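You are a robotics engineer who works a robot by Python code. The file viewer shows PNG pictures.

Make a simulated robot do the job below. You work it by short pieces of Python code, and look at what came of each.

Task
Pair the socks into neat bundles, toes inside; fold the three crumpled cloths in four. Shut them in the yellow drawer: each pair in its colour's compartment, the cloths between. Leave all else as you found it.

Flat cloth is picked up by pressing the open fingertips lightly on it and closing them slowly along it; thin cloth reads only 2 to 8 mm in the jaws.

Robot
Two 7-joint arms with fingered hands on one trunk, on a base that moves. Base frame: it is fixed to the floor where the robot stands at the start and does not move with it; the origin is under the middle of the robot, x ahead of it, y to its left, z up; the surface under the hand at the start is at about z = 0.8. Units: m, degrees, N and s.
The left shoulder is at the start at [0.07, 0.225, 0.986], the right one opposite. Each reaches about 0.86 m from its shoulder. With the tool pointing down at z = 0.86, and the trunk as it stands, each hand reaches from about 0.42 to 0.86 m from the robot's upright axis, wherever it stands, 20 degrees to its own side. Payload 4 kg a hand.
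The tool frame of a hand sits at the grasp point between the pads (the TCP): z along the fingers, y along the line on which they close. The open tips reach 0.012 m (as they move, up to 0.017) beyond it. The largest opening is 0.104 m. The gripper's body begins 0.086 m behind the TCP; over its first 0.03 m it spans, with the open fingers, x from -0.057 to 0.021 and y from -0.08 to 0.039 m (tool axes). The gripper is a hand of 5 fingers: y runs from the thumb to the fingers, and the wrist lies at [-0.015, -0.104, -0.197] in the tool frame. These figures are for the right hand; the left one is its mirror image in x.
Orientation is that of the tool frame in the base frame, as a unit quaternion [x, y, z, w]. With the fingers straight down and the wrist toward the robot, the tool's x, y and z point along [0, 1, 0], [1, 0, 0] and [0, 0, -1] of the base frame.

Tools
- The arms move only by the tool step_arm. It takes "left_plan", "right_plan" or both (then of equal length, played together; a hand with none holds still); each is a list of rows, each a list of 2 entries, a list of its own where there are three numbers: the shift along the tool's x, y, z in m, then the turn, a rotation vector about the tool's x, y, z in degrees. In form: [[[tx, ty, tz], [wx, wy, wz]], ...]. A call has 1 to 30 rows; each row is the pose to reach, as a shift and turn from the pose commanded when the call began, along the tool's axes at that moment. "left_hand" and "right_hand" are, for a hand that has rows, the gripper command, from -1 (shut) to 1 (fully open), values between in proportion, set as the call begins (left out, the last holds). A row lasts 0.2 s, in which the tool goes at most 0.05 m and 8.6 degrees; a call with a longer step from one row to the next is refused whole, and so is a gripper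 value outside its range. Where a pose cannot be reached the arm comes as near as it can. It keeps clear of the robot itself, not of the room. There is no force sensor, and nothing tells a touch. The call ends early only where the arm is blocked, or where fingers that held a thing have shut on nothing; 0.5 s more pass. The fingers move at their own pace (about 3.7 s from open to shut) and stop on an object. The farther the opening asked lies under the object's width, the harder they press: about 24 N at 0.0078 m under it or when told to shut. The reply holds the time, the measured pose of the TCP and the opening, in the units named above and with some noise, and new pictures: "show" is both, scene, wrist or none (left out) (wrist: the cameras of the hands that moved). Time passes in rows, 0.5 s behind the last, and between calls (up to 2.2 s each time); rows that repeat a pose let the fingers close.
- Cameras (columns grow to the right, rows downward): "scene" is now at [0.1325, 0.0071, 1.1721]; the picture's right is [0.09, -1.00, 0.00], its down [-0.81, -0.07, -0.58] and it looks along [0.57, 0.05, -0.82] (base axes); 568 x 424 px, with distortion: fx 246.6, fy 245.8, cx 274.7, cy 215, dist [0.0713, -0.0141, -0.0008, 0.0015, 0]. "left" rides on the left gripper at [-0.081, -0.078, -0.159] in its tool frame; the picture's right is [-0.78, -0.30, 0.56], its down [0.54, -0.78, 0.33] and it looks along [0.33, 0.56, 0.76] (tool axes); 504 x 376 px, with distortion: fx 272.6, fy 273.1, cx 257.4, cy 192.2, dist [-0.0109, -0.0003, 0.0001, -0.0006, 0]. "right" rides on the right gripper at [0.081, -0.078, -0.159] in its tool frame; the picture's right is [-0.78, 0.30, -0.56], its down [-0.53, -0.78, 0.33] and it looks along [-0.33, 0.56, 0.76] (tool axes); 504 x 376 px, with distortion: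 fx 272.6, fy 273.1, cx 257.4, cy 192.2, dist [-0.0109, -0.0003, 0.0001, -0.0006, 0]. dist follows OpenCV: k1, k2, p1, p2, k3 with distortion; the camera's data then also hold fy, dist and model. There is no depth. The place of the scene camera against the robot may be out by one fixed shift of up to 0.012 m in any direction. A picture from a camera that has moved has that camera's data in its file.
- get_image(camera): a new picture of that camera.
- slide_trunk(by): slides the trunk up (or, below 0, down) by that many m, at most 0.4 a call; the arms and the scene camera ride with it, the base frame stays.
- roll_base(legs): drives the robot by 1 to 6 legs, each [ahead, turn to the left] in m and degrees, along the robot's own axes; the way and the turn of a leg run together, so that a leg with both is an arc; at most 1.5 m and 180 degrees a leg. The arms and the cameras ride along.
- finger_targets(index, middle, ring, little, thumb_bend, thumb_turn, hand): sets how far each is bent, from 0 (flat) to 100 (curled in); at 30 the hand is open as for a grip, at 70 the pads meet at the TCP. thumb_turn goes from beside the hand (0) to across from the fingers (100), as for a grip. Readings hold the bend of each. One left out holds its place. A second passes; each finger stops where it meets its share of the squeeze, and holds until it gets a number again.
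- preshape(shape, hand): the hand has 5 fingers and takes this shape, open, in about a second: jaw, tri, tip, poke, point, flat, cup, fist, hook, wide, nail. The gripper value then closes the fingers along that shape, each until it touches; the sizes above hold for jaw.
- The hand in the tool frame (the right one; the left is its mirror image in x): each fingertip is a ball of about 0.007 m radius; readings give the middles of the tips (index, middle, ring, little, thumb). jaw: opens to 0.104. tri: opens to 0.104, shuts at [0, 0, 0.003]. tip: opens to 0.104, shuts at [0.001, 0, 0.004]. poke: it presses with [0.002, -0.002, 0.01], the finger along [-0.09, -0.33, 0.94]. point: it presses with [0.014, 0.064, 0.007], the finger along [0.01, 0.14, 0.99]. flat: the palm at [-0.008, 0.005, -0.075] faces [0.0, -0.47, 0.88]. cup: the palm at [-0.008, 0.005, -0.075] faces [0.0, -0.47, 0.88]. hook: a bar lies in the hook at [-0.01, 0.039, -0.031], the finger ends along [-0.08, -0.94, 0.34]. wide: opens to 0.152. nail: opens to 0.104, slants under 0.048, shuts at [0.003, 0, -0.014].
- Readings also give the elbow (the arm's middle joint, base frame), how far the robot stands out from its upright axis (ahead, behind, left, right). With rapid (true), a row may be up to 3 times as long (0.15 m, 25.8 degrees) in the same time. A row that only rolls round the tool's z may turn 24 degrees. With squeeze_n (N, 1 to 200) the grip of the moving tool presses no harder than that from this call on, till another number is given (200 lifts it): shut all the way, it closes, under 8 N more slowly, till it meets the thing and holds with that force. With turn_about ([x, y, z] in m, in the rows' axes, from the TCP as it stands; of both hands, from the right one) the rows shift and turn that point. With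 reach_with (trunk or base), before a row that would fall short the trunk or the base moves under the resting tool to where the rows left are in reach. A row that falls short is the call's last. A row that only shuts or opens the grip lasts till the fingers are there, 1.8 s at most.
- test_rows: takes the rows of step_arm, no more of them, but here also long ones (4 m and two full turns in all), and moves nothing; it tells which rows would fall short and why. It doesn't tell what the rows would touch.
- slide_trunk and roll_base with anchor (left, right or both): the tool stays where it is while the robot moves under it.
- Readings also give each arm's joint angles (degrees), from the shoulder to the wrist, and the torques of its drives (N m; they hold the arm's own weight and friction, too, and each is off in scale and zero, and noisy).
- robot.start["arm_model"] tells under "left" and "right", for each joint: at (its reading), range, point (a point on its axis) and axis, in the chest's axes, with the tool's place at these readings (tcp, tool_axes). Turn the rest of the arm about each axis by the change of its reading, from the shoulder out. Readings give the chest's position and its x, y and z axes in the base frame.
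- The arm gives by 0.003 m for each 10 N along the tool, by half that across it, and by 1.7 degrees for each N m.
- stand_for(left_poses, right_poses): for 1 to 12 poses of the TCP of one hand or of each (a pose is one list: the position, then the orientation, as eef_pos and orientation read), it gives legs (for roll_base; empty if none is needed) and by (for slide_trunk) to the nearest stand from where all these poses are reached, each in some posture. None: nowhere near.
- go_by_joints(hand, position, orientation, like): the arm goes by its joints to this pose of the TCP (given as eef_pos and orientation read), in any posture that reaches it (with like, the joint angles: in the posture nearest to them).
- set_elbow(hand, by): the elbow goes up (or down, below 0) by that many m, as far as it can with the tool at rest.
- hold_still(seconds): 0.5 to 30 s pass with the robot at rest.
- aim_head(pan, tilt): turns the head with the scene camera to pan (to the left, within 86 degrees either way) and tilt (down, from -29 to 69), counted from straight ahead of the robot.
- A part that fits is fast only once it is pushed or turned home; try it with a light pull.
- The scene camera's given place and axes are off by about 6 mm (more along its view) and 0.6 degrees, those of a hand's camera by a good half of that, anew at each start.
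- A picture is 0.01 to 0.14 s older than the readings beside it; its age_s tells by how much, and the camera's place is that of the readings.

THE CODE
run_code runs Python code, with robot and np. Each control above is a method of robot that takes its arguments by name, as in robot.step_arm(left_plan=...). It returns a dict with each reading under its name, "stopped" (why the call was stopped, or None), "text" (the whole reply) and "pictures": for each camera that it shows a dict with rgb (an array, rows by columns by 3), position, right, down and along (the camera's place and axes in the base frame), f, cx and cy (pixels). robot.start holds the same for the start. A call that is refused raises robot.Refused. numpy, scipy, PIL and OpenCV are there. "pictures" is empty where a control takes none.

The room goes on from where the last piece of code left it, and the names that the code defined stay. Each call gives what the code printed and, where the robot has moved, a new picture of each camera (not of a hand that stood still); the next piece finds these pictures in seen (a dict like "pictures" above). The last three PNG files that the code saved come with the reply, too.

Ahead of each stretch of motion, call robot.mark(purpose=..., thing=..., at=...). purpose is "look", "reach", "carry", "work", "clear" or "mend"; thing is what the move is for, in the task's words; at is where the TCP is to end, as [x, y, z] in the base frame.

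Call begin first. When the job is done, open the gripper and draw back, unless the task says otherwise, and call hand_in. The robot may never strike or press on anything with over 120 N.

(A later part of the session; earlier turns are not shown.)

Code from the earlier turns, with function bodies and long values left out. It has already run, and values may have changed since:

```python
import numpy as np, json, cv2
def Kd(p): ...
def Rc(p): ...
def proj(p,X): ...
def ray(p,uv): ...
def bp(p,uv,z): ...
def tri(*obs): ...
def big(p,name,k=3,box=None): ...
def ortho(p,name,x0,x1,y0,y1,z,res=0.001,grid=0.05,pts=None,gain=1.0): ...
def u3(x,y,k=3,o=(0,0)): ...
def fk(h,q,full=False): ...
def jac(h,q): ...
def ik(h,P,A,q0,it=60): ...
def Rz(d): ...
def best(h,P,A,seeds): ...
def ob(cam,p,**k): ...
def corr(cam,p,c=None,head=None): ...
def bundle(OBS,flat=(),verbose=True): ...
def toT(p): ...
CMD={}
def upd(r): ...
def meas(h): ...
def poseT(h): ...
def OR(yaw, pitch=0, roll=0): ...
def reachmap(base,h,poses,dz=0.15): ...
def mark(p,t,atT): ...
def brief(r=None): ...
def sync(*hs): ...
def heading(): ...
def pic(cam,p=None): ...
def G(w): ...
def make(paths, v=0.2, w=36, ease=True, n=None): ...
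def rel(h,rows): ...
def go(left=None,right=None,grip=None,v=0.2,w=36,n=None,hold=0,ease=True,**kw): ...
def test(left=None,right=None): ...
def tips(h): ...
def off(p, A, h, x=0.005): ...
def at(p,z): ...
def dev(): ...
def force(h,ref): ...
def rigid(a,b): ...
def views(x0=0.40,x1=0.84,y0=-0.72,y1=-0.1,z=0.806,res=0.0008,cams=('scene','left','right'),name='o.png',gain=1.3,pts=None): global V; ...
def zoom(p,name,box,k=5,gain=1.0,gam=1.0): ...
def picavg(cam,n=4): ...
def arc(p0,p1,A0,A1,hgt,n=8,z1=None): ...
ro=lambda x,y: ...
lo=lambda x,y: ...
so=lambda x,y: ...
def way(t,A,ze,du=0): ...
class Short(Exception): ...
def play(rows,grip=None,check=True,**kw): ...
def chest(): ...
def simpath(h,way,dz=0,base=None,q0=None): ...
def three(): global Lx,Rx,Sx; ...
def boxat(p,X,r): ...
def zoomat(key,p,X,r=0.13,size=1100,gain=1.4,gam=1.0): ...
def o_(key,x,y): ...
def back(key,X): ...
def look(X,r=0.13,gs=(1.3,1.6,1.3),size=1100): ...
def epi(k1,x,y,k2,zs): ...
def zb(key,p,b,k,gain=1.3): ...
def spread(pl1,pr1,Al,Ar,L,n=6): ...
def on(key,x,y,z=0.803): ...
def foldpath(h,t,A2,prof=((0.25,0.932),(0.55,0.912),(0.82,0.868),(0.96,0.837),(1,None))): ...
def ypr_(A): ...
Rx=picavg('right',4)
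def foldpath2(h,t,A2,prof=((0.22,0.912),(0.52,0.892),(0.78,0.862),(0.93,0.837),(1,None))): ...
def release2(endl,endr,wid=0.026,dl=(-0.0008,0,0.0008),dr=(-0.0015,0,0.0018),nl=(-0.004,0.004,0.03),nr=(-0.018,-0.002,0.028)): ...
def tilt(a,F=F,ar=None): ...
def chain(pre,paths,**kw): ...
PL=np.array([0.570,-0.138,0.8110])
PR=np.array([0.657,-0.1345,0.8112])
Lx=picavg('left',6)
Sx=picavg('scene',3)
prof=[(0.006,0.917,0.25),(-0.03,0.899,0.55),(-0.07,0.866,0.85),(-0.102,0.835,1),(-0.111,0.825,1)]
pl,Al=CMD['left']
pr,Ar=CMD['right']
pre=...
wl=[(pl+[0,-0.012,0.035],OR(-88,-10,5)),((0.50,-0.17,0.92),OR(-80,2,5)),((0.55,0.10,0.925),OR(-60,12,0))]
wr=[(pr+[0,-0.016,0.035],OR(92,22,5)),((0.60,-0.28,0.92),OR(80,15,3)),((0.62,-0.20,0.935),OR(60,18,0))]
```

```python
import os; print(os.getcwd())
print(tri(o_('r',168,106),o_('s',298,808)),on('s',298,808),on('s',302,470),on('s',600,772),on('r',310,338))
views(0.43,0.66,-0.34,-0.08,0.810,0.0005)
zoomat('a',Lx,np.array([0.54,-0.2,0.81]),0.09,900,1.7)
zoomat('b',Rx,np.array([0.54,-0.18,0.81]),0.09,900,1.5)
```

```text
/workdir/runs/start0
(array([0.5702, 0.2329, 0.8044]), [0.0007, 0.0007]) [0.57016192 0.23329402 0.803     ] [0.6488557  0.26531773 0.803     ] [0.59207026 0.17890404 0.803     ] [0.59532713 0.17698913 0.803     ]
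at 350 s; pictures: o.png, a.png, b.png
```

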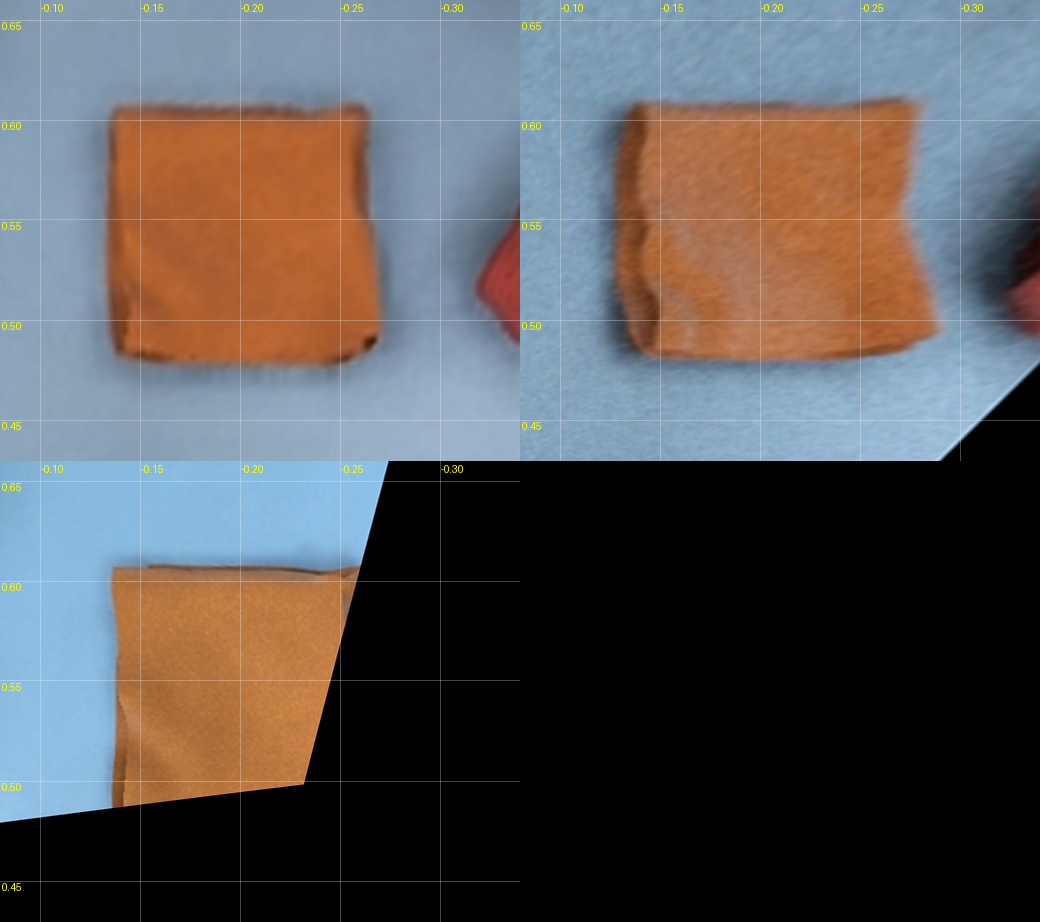

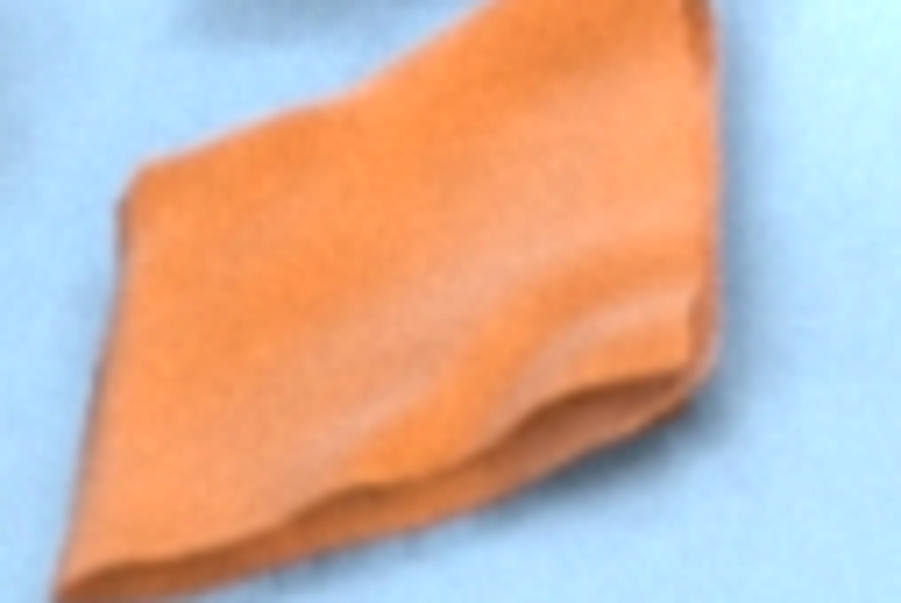

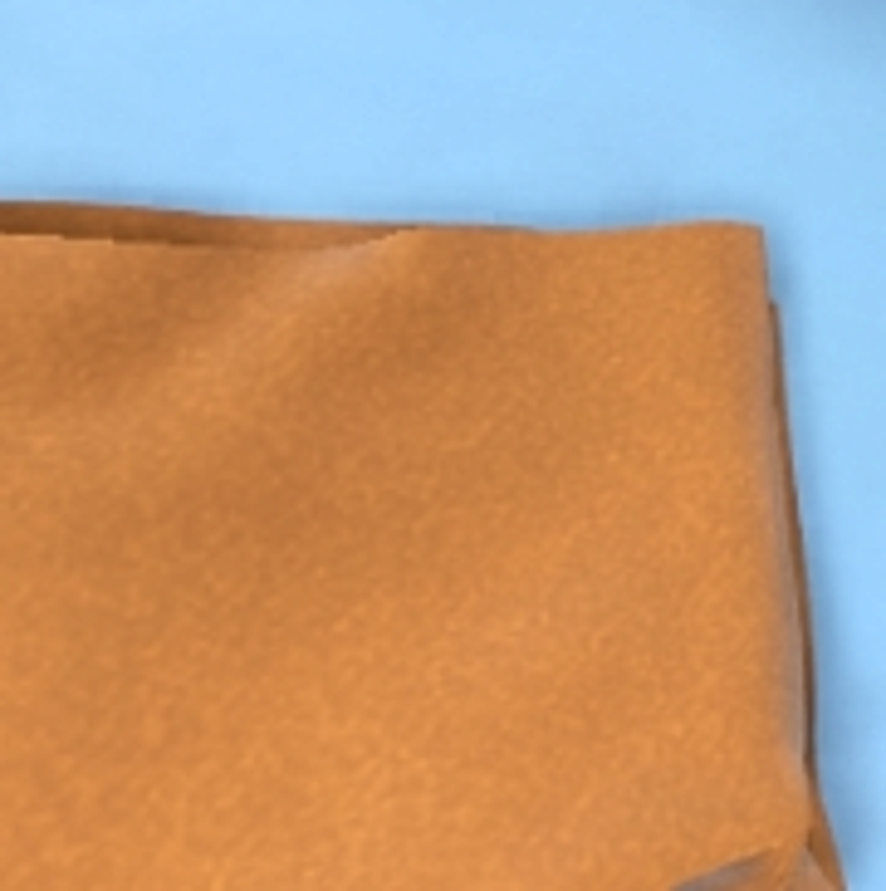

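```python
C=np.array([0.570,0.233,0.803]); e1=Rz(-67.5)[:,0]; e2=Rz(22.5)[:,0]
Pb=at(C+e1*0.0225+e2*0.014,0.8120); Ab=OR(-67.5,0,2)
print(Pb)
Lw=[(at(Pb,0.86),Ab),(Pb,Ab),((0.58,0.15,1.0),OR(-75,5,10)),((0.575,0.12,1.13),OR(-80,12,20)),((0.54,0.14,1.085),OR(-88,0,20)),((0.67,0.14,0.93),OR(-90,0,18)),((0.555,0.14,0.819),OR(-92,0,6)),((0.55,0.035,0.811),OR(-88,0,3)),((0.47,0.035,0.94),OR(-88,0,3)),((0.47,-0.08,0.825),OR(-88,-16,3))]
Rw=[((0.56,-0.08,0.94),OR(55,22,0)),((0.557,0.03,0.915),OR(5,3,53)),((0.557,0.08,0.907),OR(0,3,55)),((0.54,-0.075,1.085),OR(22,8,8)),((0.67,-0.075,0.93),OR(22,3,8)),((0.555,-0.075,0.8225),OR(14,38,0)),((0.58,-0.1,0.905),OR(55,14,0)),((0.637,0.035,0.811),OR(92,1,7)),((0.557,0.035,0.94),OR(92,0,5)),((0.557,-0.08,0.825),OR(92,27,5))]
for x in simpath('left',Lw): print(x)
print()
for x in simpath('right',Rw): print(x)
```

```text
[0.59154469 0.21757028 0.812     ]
(0, [55, 65, -75, 94, 104, -47, -55])
(0, [51, 61, -76, 88, 105, -43, -61])
(0, [66, 69, -70, 113, 101, -51, -44])
(0, [76, 71, -62, 120, 106, -54, -41])
(0, [75, 73, -65, 124, 103, -61, -48])
(0, [64, 52, -72, 89, 101, -54, -72])
(0, [52, 57, -78, 96, 101, -50, -72])
(0, [54, 45, -83, 98, 87, -46, -48])
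(0, [63, 57, -80, 127, 84, -53, -26])
(0, [60, 25, -92, 109, 58, -64, -5])

(0, [107, 29, -142, 122, -24, -32, 126])
(0, [75, 26, -116, 111, -12, -40, 159])
(0, [71, 17, -113, 106, -12, -48, 161])
(0, [134, 23, -129, 132, 52, -43, 112])
(0, [109, 14, -139, 99, 43, -27, 106])
(0, [69, 13, -136, 108, -22, -94, 129])
(0, [107, 26, -145, 115, -19, -24, 124])
(0, [79, -3, -124, 47, -28, 42, 109])
(0, [105, 4, -130, 87, -29, 25, 130])
(0, [62, 35, -99, 82, -29, 37, 83])
at 350 s; pictures: none, as the robot has not moved
```

```python
Pb=at(Pb,0.8112); Ab=OR(-67.5,-0.5,2)
mark('reach','beige cloth',Pb)
go(left=[(at(Pb,0.875)+[-0.008,-0.012,0],OR(-66,3,2)),(at(Pb,0.835),Ab),(Pb,Ab)],grip={'left':0.024},v=0.14)
dev()
Lx=picavg('left',4); zoomat('a',Lx,Pb,0.06,700,1.4)
play({'left':[(Pb,Ab)]*6},{'left':0},squeeze_n=8)
dev()
Lx=picavg('left',4); zoomat('b',Lx,Pb,0.06,700,1.4); Rx=pic('right'); zoomat('c',Rx,Pb,0.06,700,1.4)
```

```text
left dev mm [-0.1 -0.7  1.9] deg [ 0.08 -0.43 -0.02] w 0.0237 tau [6.39, 4.84, 5.08, 1.84, -0.03, -0.08, 0.19] bend [61.0, 61.0, 95.0, 96.0, 61.0, 100.0]
right dev mm [-0.6 -0.4  0.4] deg [ 0.07 -0.17 -0.08] w 0.0301 tau [12.66, -0.97, 5.99, -0.69, 0.05, -0.51, 0.0] bend [58.0, 58.0, 95.0, 96.0, 58.0, 100.0]
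left dev mm [ 0.6 -1.2  3.1] deg [-0.06 -0.09 -0.02] w 0.0 tau [5.64, 4.96, 4.11, 0.91, -0.2, -0.22, 0.15] bend [69.0, 70.0, 100.0, 100.0, 70.0, 100.0]
right dev mm [-0.7 -0.4  0.5] deg [ 0.07 -0.17 -0.08] w 0.0301 tau [13.18, -1.11, 5.63, -0.58, 0.08, -0.47, 0.07] bend [58.0, 58.0, 95.0, 96.0, 58.0, 100.0]
at 355 s; pictures: scene, left, a.png, b.png, c.png
```

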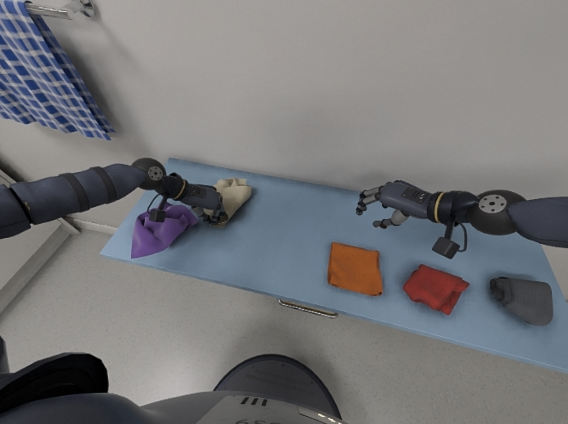

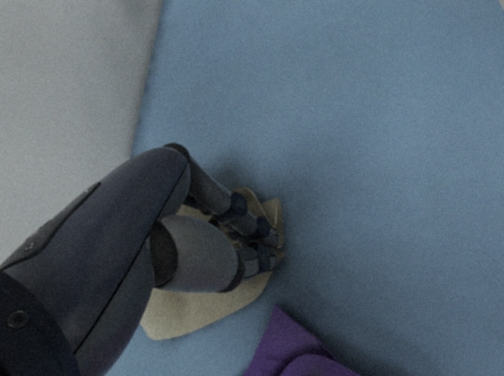

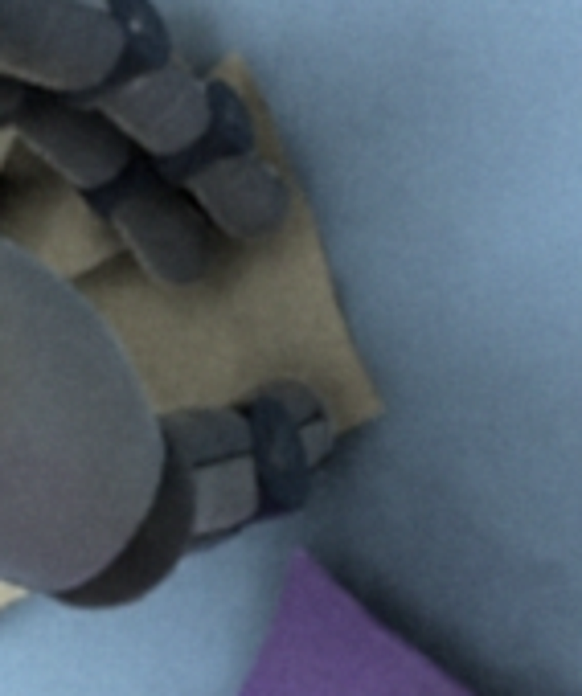

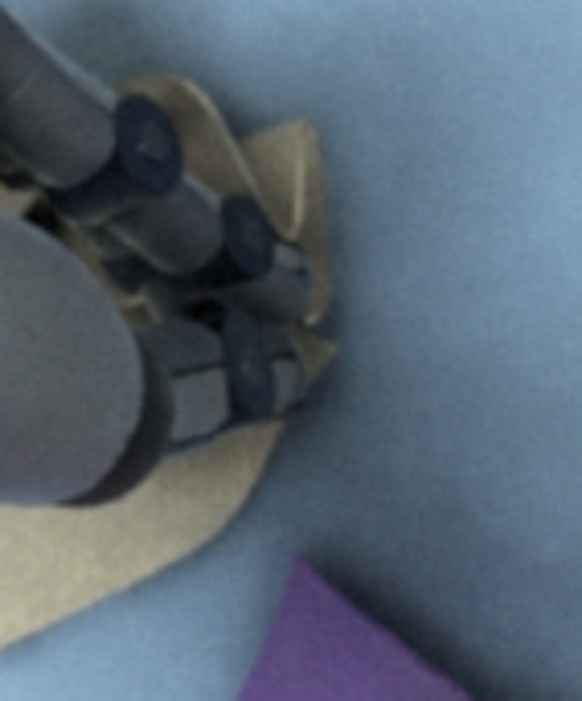

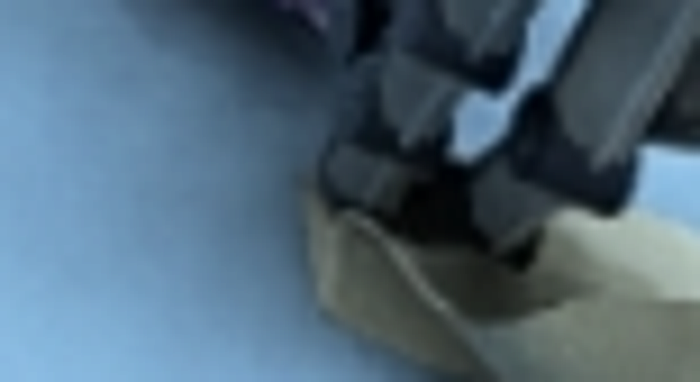

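```python
wl=[(at(Pb,0.86)+[0,-0.004,0],Ab),((0.59,0.16,1.0),OR(-74,5,10)),((0.58,0.115,1.13),OR(-80,12,20))]
pr,Ar=CMD['right']
wr=[(pr+[-0.01,0.015,0],OR(59,19,0)),((0.58,-0.13,0.938),OR(57,20,0)),((0.56,-0.09,0.94),OR(55,22,0))]
mark('work','beige cloth',wl[-1][0])
go(left=wl,right=wr,grip={'right':0.034},v=0.15)
brief()
for i in range(8): pic('scene')
look(np.array([0.58,0.115,0.95]),0.18)
```

```text
left [0.5803 0.1148 1.13  ] ypr [-80.1  12.1  19.9] w 0.0 q [74, 69, -60, 119, 104, -55, -39]
right [ 0.5602 -0.0899  0.94  ] ypr [55.2 22.  -0.4] w 0.0333 q [100, 38, -134, 123, -15, -28, 108]
t 358.3 stopped None
at 362 s; pictures: scene, right, left, r.png, l.png, s.png
```

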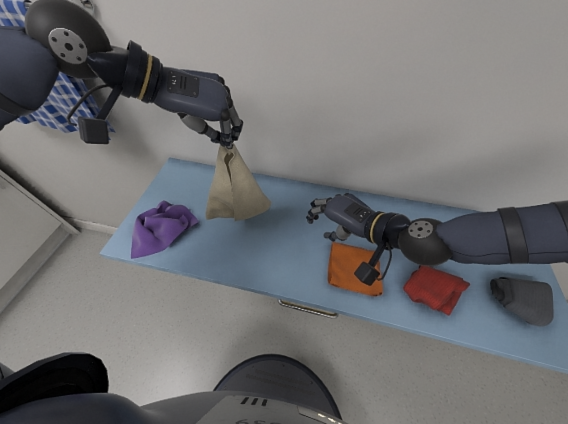

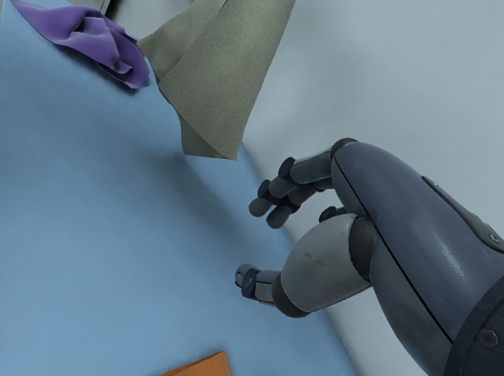

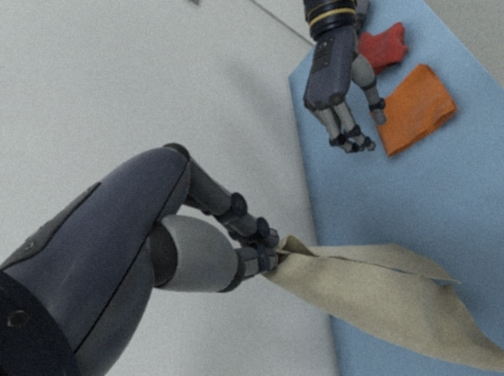

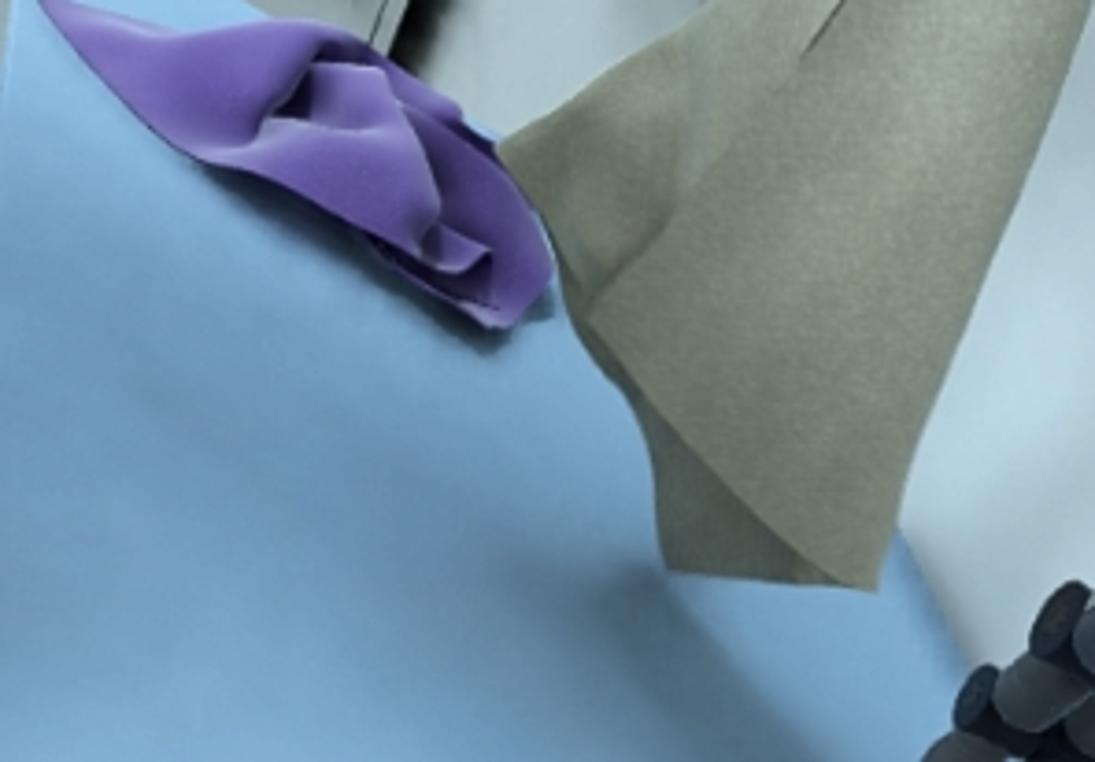

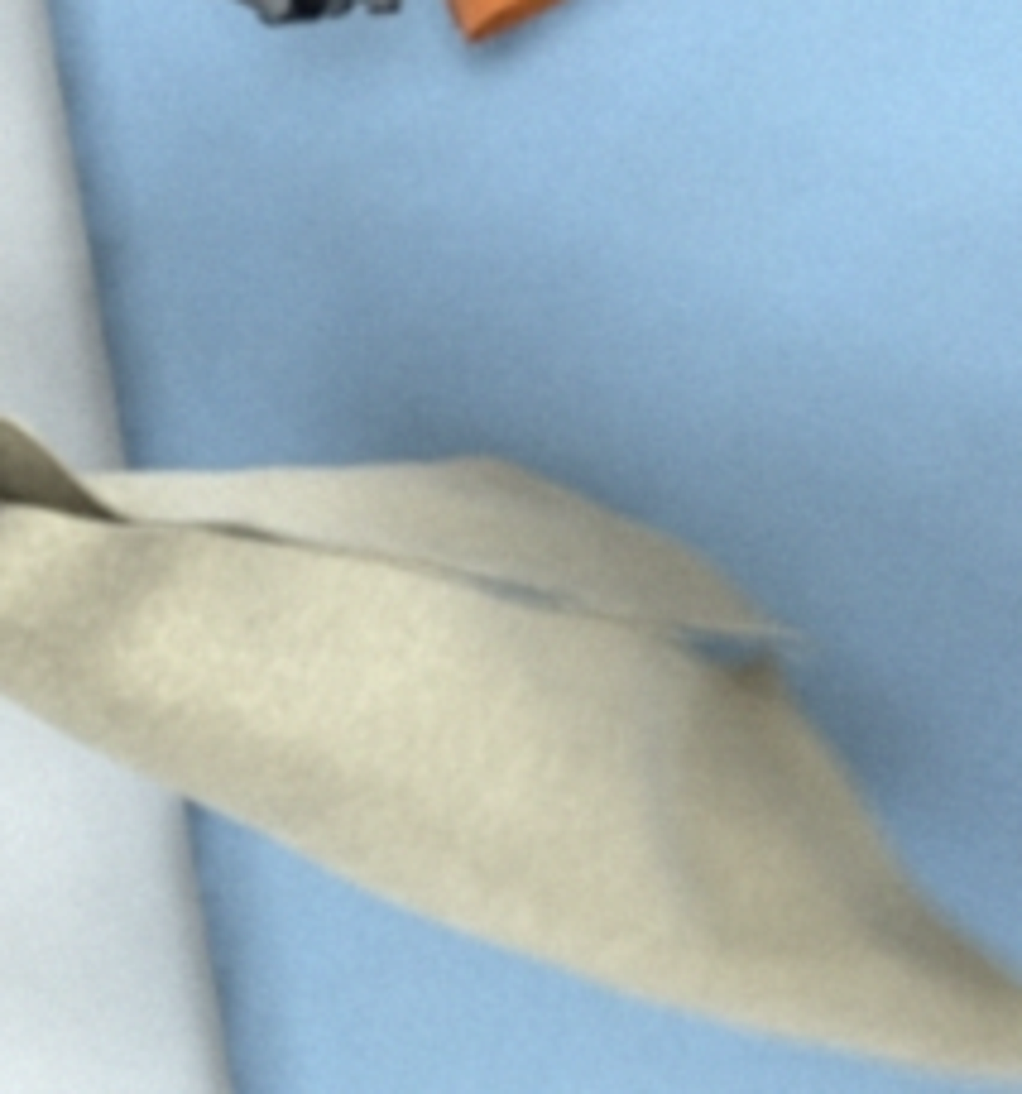

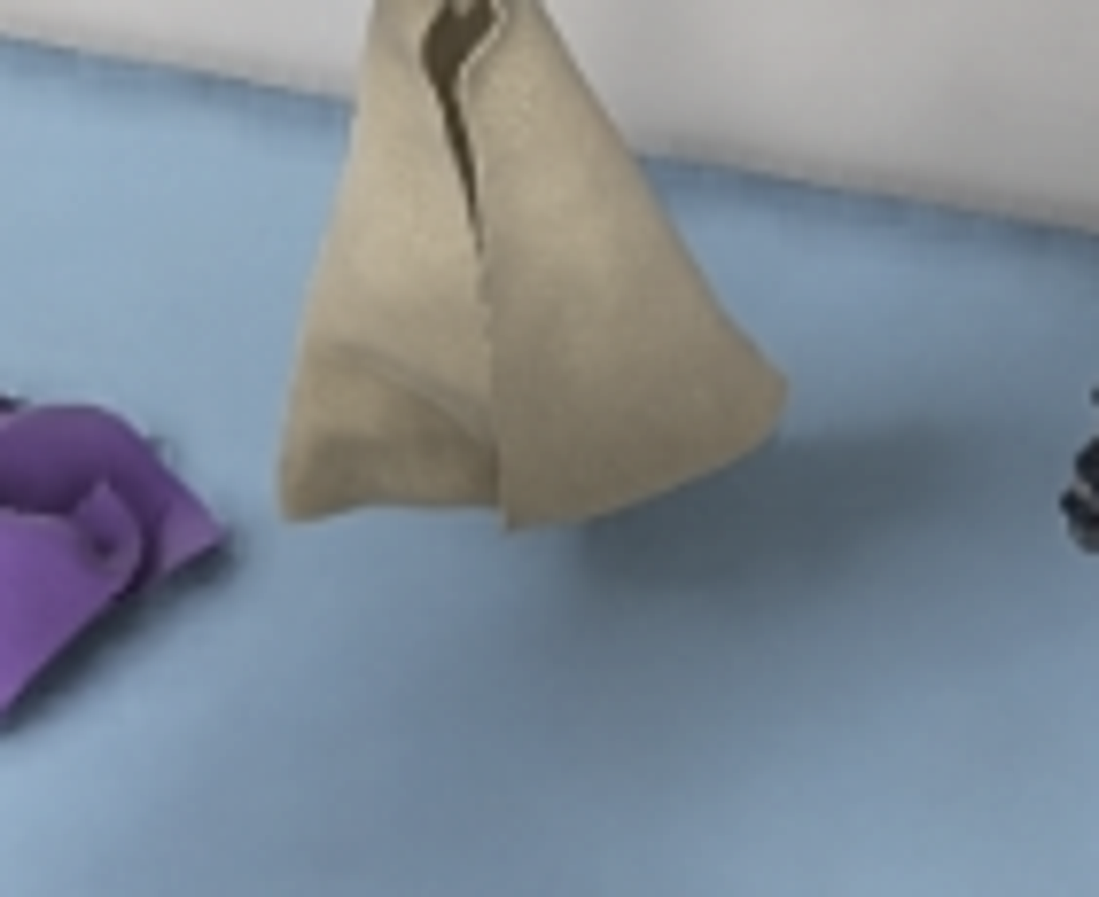

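```python
for i in range(6): pic('scene')
look(np.array([0.57,0.115,0.91]),0.11)
```

```text
at 362 s; pictures: r.png, l.png, s.png
```

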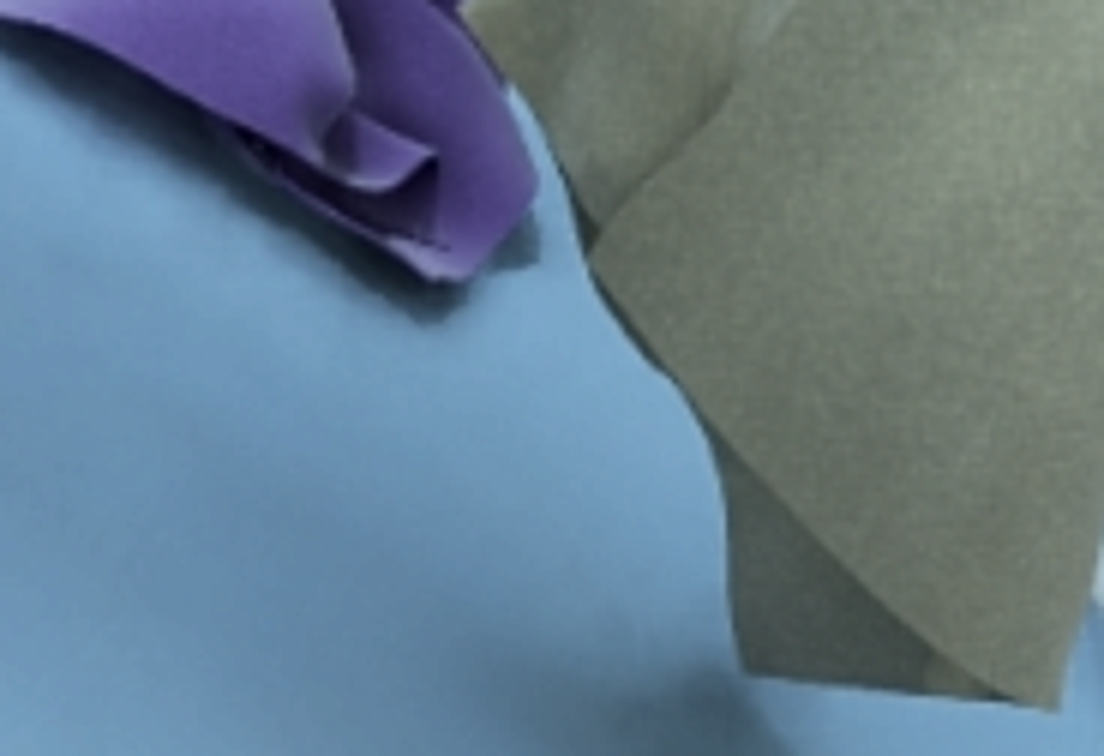

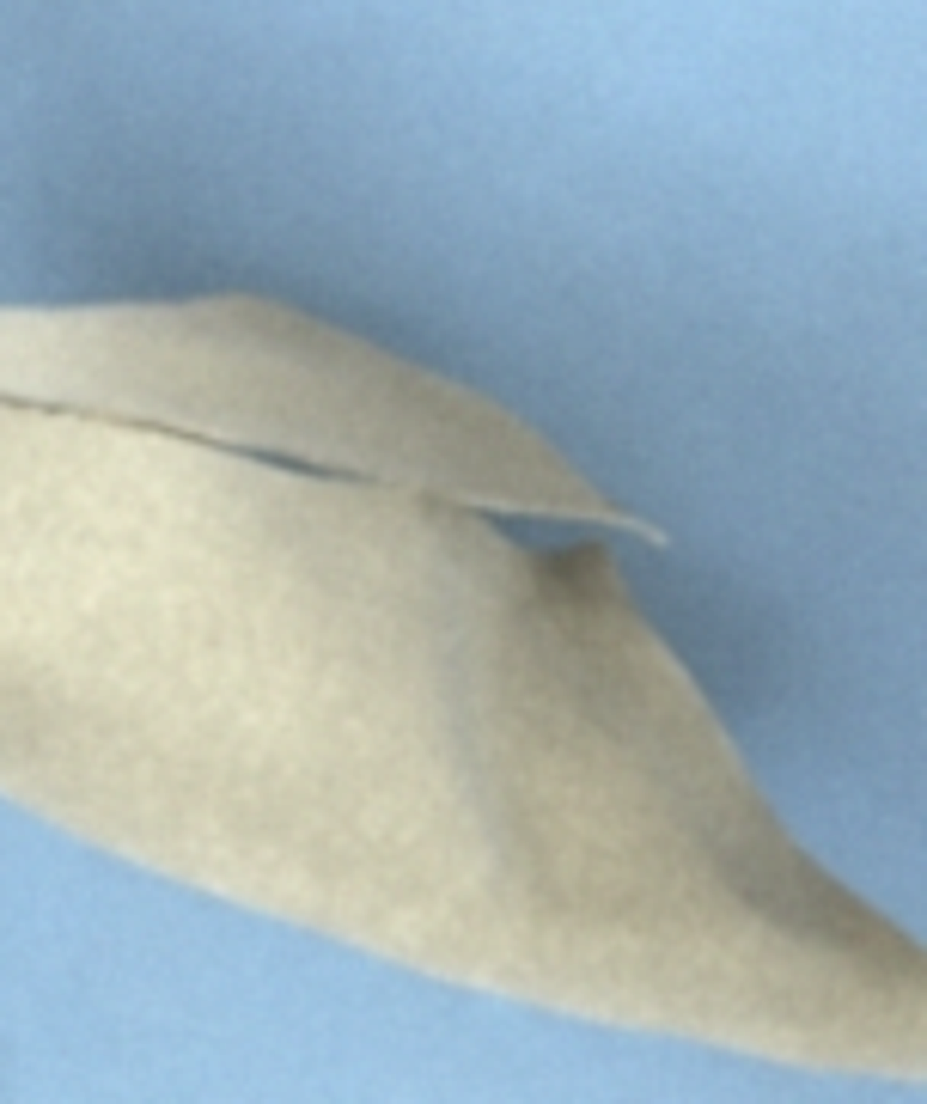

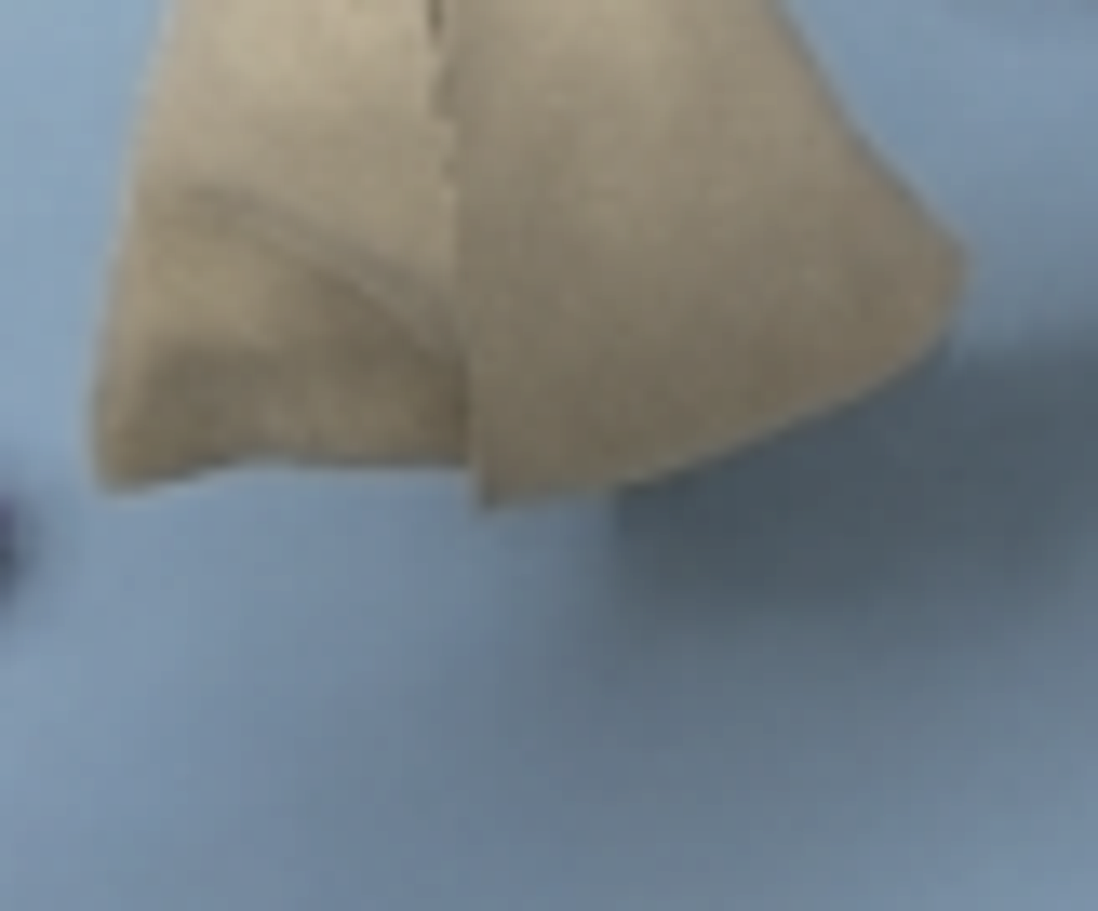

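```python
M=CMD['left'][0]
X,e=tri(o_('r',588,258),o_('l',667,543),o_('s',482,510)); print('right-flap corner',X,e,np.linalg.norm(X-M))
X,e=tri(o_('r',1060,710),o_('l',240,295),o_('s',968,255)); print('hinge R',X,e,np.linalg.norm(X-M))
epi('l',600,545,'rs',[0.88,0.89,0.9,0.91])
print('bottom'); epi('r',745,675,'ls',[0.80,0.81,0.82,0.83])
print('hinge L',tri(o_('r',462,10),o_('s',105,488)))
epi('s',650,480,'rl',[0.88,0.89,0.9])
```

```text
right-flap corner [0.5483 0.1221 0.9086] [0.0012, 0.0016, 0.0009] 0.22377055212873737
hinge R [0.6278 0.0461 0.8975] [0.0098, 0.0165, 0.0086] 0.24716047418630668
[0.568 0.115 0.88 ] [('r', [617.0, 435.0]), ('s', [564.0, 519.0])]
[0.564 0.117 0.89 ] [('r', [619.0, 383.0]), ('s', [542.0, 504.0])]
[0.56  0.119 0.9  ] [('r', [622.0, 329.0]), ('s', [518.0, 489.0])]
[0.556 0.121 0.91 ] [('r', [626.0, 272.0]), ('s', [494.0, 473.0])]
bottom
[0.652 0.145 0.8  ] [('l', [450.0, 819.0]), ('s', [587.0, 393.0])]
[0.642 0.134 0.81 ] [('l', [447.0, 755.0]), ('s', [618.0, 409.0])]
[0.633 0.122 0.82 ] [('l', [444.0, 690.0]), ('s', [651.0, 425.0])]
[0.624 0.111 0.83 ] [('l', [441.0, 622.0]), ('s', [685.0, 442.0])]
hinge L (array([0.5361, 0.1902, 0.9115]), [0.0011, 0.0011])
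[0.581 0.101 0.88 ] [('r', [693.0, 501.0]), ('l', [501.0, 491.0])]
[0.574 0.098 0.89 ] [('r', [692.0, 465.0]), ('l', [501.0, 459.0])]
[0.568 0.095 0.9  ] [('r', [691.0, 426.0]), ('l', [501.0, 425.0])]
at 362 s; pictures: none, as the robot has not moved
```

```python
for A_ in (OR(30,10,-25),OR(35,15,-30),OR(45,20,-30),OR(30,25,-10)):
    w=[((0.59,0.06,1.13),OR(-25,12,0)),((0.60,0.0,1.13),A_)]
    print(robot.test_rows(left_plan=rel('left',[(np.array(p),A) for p,A in w]))['text'].split('\n')[0][:200],simpath('left',w)[-1])
for yw in (-15,-30):
    w=[((0.53,-0.16,0.95),OR(15,10,35)),((0.575,-0.07,0.92),OR(yw,3,55)),((0.59,-0.02,0.915),OR(yw,3,55))]
    print(robot.test_rows(right_plan=rel('right',[(np.array(p),A) for p,A in w]))['text'].split('\n')[0][:300],simpath('right',w)[-1])
```

```text
every row is in reach (0, [78, 32, -68, 130, 37, -109, 113])
every row is in reach (0, [75, 30, -70, 133, 26, -113, 117])
every row is in reach (0, [103, 24, -100, 130, 41, -112, 147])
every row is in reach (0, [106, 22, -100, 126, 46, -112, 127])
every row is in reach (0, [63, 32, -104, 115, -13, -58, 156])
every row is in reach (0, [58, 25, -102, 115, -13, -79, 159])
at 362 s; pictures: scene
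```

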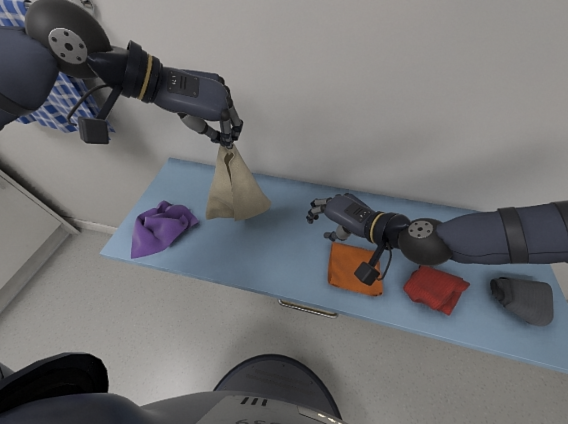

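```python
wl=[((0.59,0.07,1.13),OR(-25,12,0)),((0.60,0.015,1.13),OR(32,12,-25))]
wr=[((0.545,-0.14,0.945),OR(35,15,20)),((0.535,-0.165,0.95),OR(15,10,35))]
mark('work','beige cloth',wl[-1][0])
go(left=wl,right=wr,v=0.15,w=36)
brief()
for i in range(10): pic('scene')
look(np.array([0.60,0.0,0.93]),0.15)
```

```text
left [0.5995 0.0145 1.1292] ypr [ 32.   12.3 -25.1] w 0.0 q [80, 34, -71, 132, 35, -109, 115]
right [ 0.5346 -0.1652  0.9507] ypr [15.  10.3 35.1] w 0.0333 q [90, 62, -125, 130, -2, -24, 124]
t 365.9 stopped None
at 368 s; pictures: scene, right, left, r.png, l.png, s.png
```

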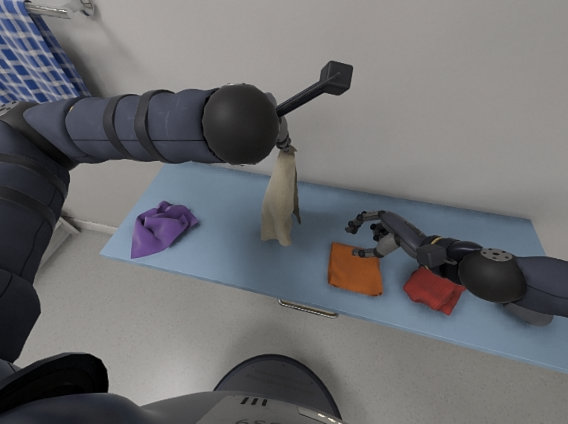

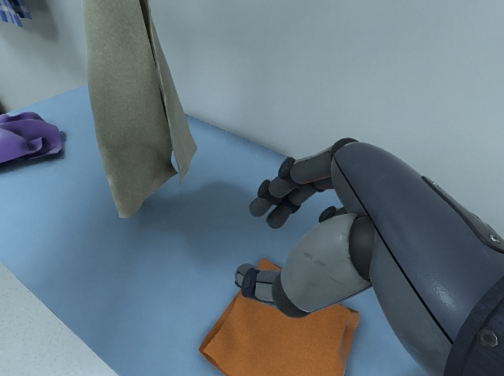

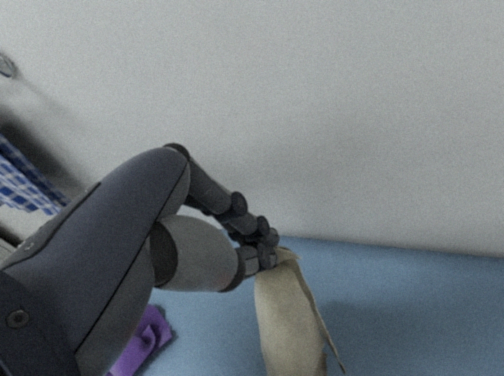

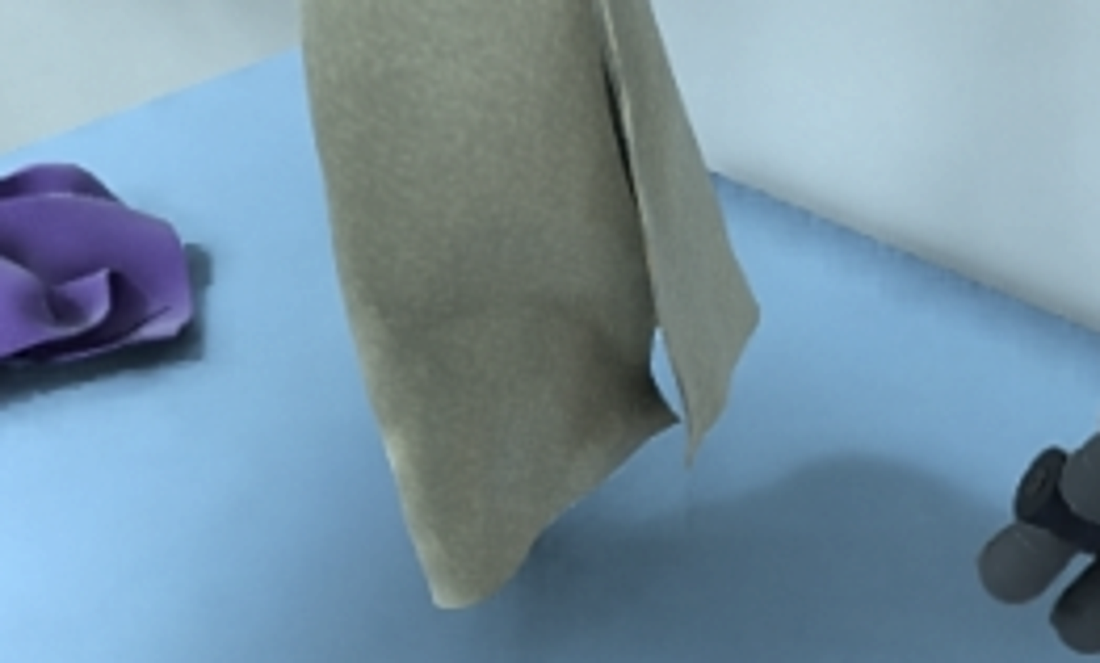

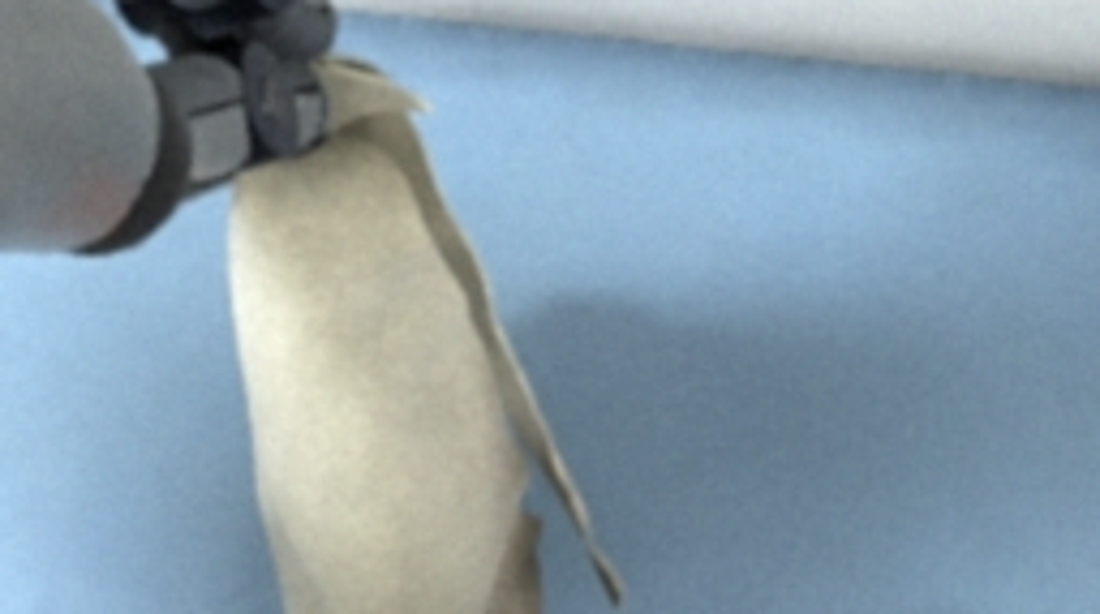

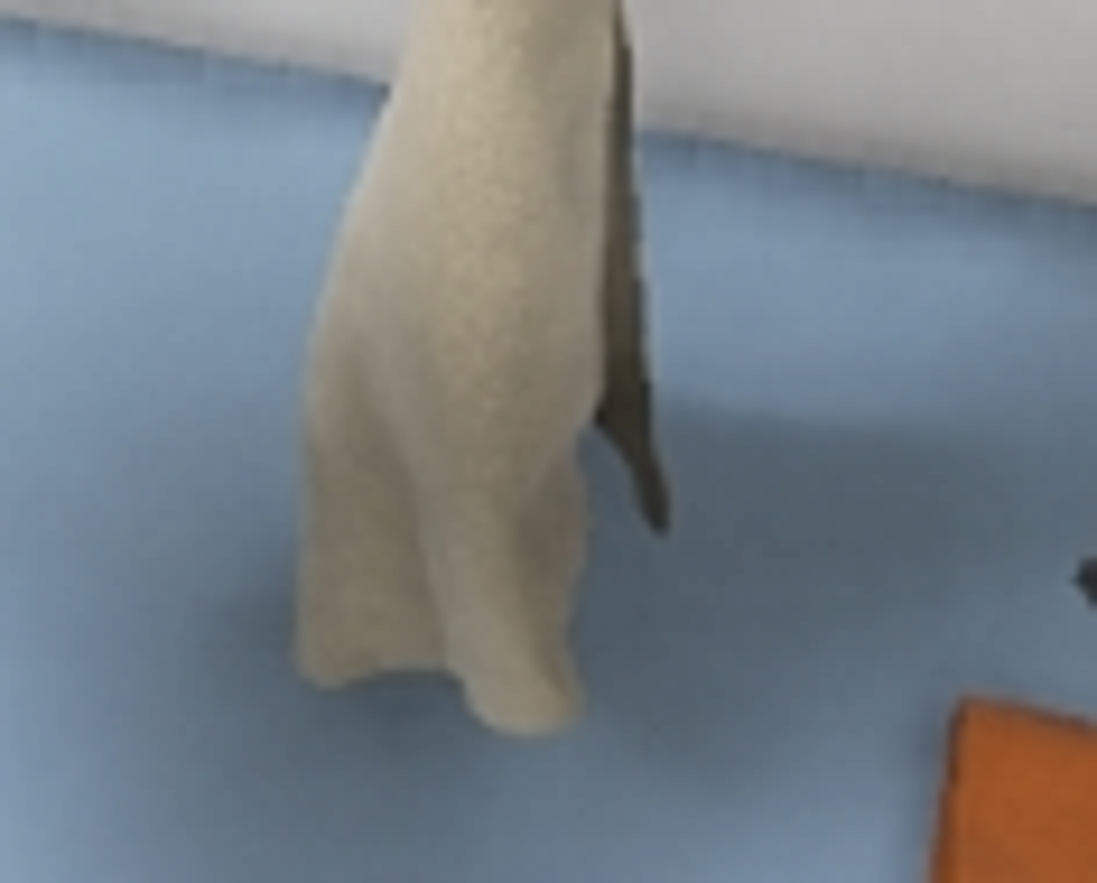

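```python
M=CMD['left'][0]
X,e=tri(o_('r',689,468),o_('l',618,604),o_('s',660,535)); print('corner',X,e,np.linalg.norm(X-M))
print('other',tri(o_('r',680,420),o_('l',540,517),o_('s',578,460)))
print('hinge R'); epi('r',758,315,'ls',[0.87,0.88,0.89,0.9])
print('lower edge'); epi('r',725,400,'ls',[0.885,0.89,0.895,0.9,0.905])
print('vert edge'); epi('r',662,330,'ls',[0.925,0.93,0.935,0.94,0.945])
print('hinge L',tri(o_('r',450,606),o_('s',540,735)))
```

```text
corner [ 0.5785 -0.0416  0.9049] [0.0013, 0.0018, 0.0019] 0.23310045045001507
other (array([ 0.5986, -0.017 ,  0.8971]), [0.0028, 0.0043, 0.0061])
hinge R
[0.674 0.021 0.87 ] [('l', [458.0, 267.0]), ('s', [510.0, 310.0])]
[0.664 0.011 0.88 ] [('l', [479.0, 288.0]), ('s', [536.0, 320.0])]
[0.654 0.002 0.89 ] [('l', [501.0, 310.0]), ('s', [563.0, 331.0])]
[ 0.644 -0.008  0.9  ] [('l', [525.0, 335.0]), ('s', [591.0, 342.0])]
lower edge
[ 0.621 -0.014  0.885] [('l', [537.0, 432.0]), ('s', [591.0, 439.0])]
[ 0.617 -0.019  0.89 ] [('l', [549.0, 444.0]), ('s', [605.0, 443.0])]
[ 0.613 -0.023  0.895] [('l', [562.0, 456.0]), ('s', [619.0, 447.0])]
[ 0.609 -0.028  0.9  ] [('l', [575.0, 470.0]), ('s', [633.0, 452.0])]
[ 0.605 -0.032  0.905] [('l', [589.0, 484.0]), ('s', [648.0, 456.0])]
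vert edge
[ 0.6   -0.018  0.925] [('l', [532.0, 468.0]), ('s', [598.0, 418.0])]
[ 0.595 -0.023  0.93 ] [('l', [548.0, 485.0]), ('s', [616.0, 424.0])]
[ 0.591 -0.028  0.935] [('l', [566.0, 503.0]), ('s', [634.0, 430.0])]
[ 0.587 -0.034  0.94 ] [('l', [585.0, 521.0]), ('s', [653.0, 436.0])]
[ 0.582 -0.039  0.945] [('l', [605.0, 541.0]), ('s', [672.0, 442.0])]
hinge L (array([ 0.5195, -0.02  ,  0.8921]), [0.0005, 0.0005])
at 368 s; pictures: none, as the robot has not moved
```

```python
P=np.array([0.590,-0.036,0.917]); A=OR(-40,0,55)
w=[(P+[-0.040,-0.042,0.012],OR(-32,2,53)),(P+[-0.018,-0.012,0.003],A),(P,A)]
test(right=w); print(simpath('right',w))
mark('reach','beige cloth',P)
go(right=w,grip={'right':0.026},v=0.11,w=36)
brief()
three(); zoomat('r',Rx,P,0.06,800,1.6); zoomat('l',Lx,P,0.06,800,1.5); zoomat('s',Sx,P,0.06,800,1.5)
```

```text
every row is in reach
right fingertips at the last pose, as now bent (base frame): [[0.606, 0.104, 0.922], [0.602, 0.095, 0.908], [0.549, 0.057, 0.928], [0.542, 0.047, 0.922], [0.56, 0.121, 0.916]]
[(0, [56, 34, -102, 128, -14, -84, 157]), (0, [53, 25, -99, 120, -14, -91, 161]), (0, [54, 23, -98, 116, -12, -89, 161])]
left [0.5997 0.0147 1.1294] ypr [ 31.9  12.3 -24.9] w 0.0 q [80, 34, -71, 132, 36, -109, 115]
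right [ 0.59   -0.0366  0.9172] ypr [-40.   -0.   55.1] w 0.0275 q [44, 23, -87, 116, -17, -86, 151]
t 370.6 stopped None
at 373 s; pictures: scene, right, r.png, l.png, s.png
```

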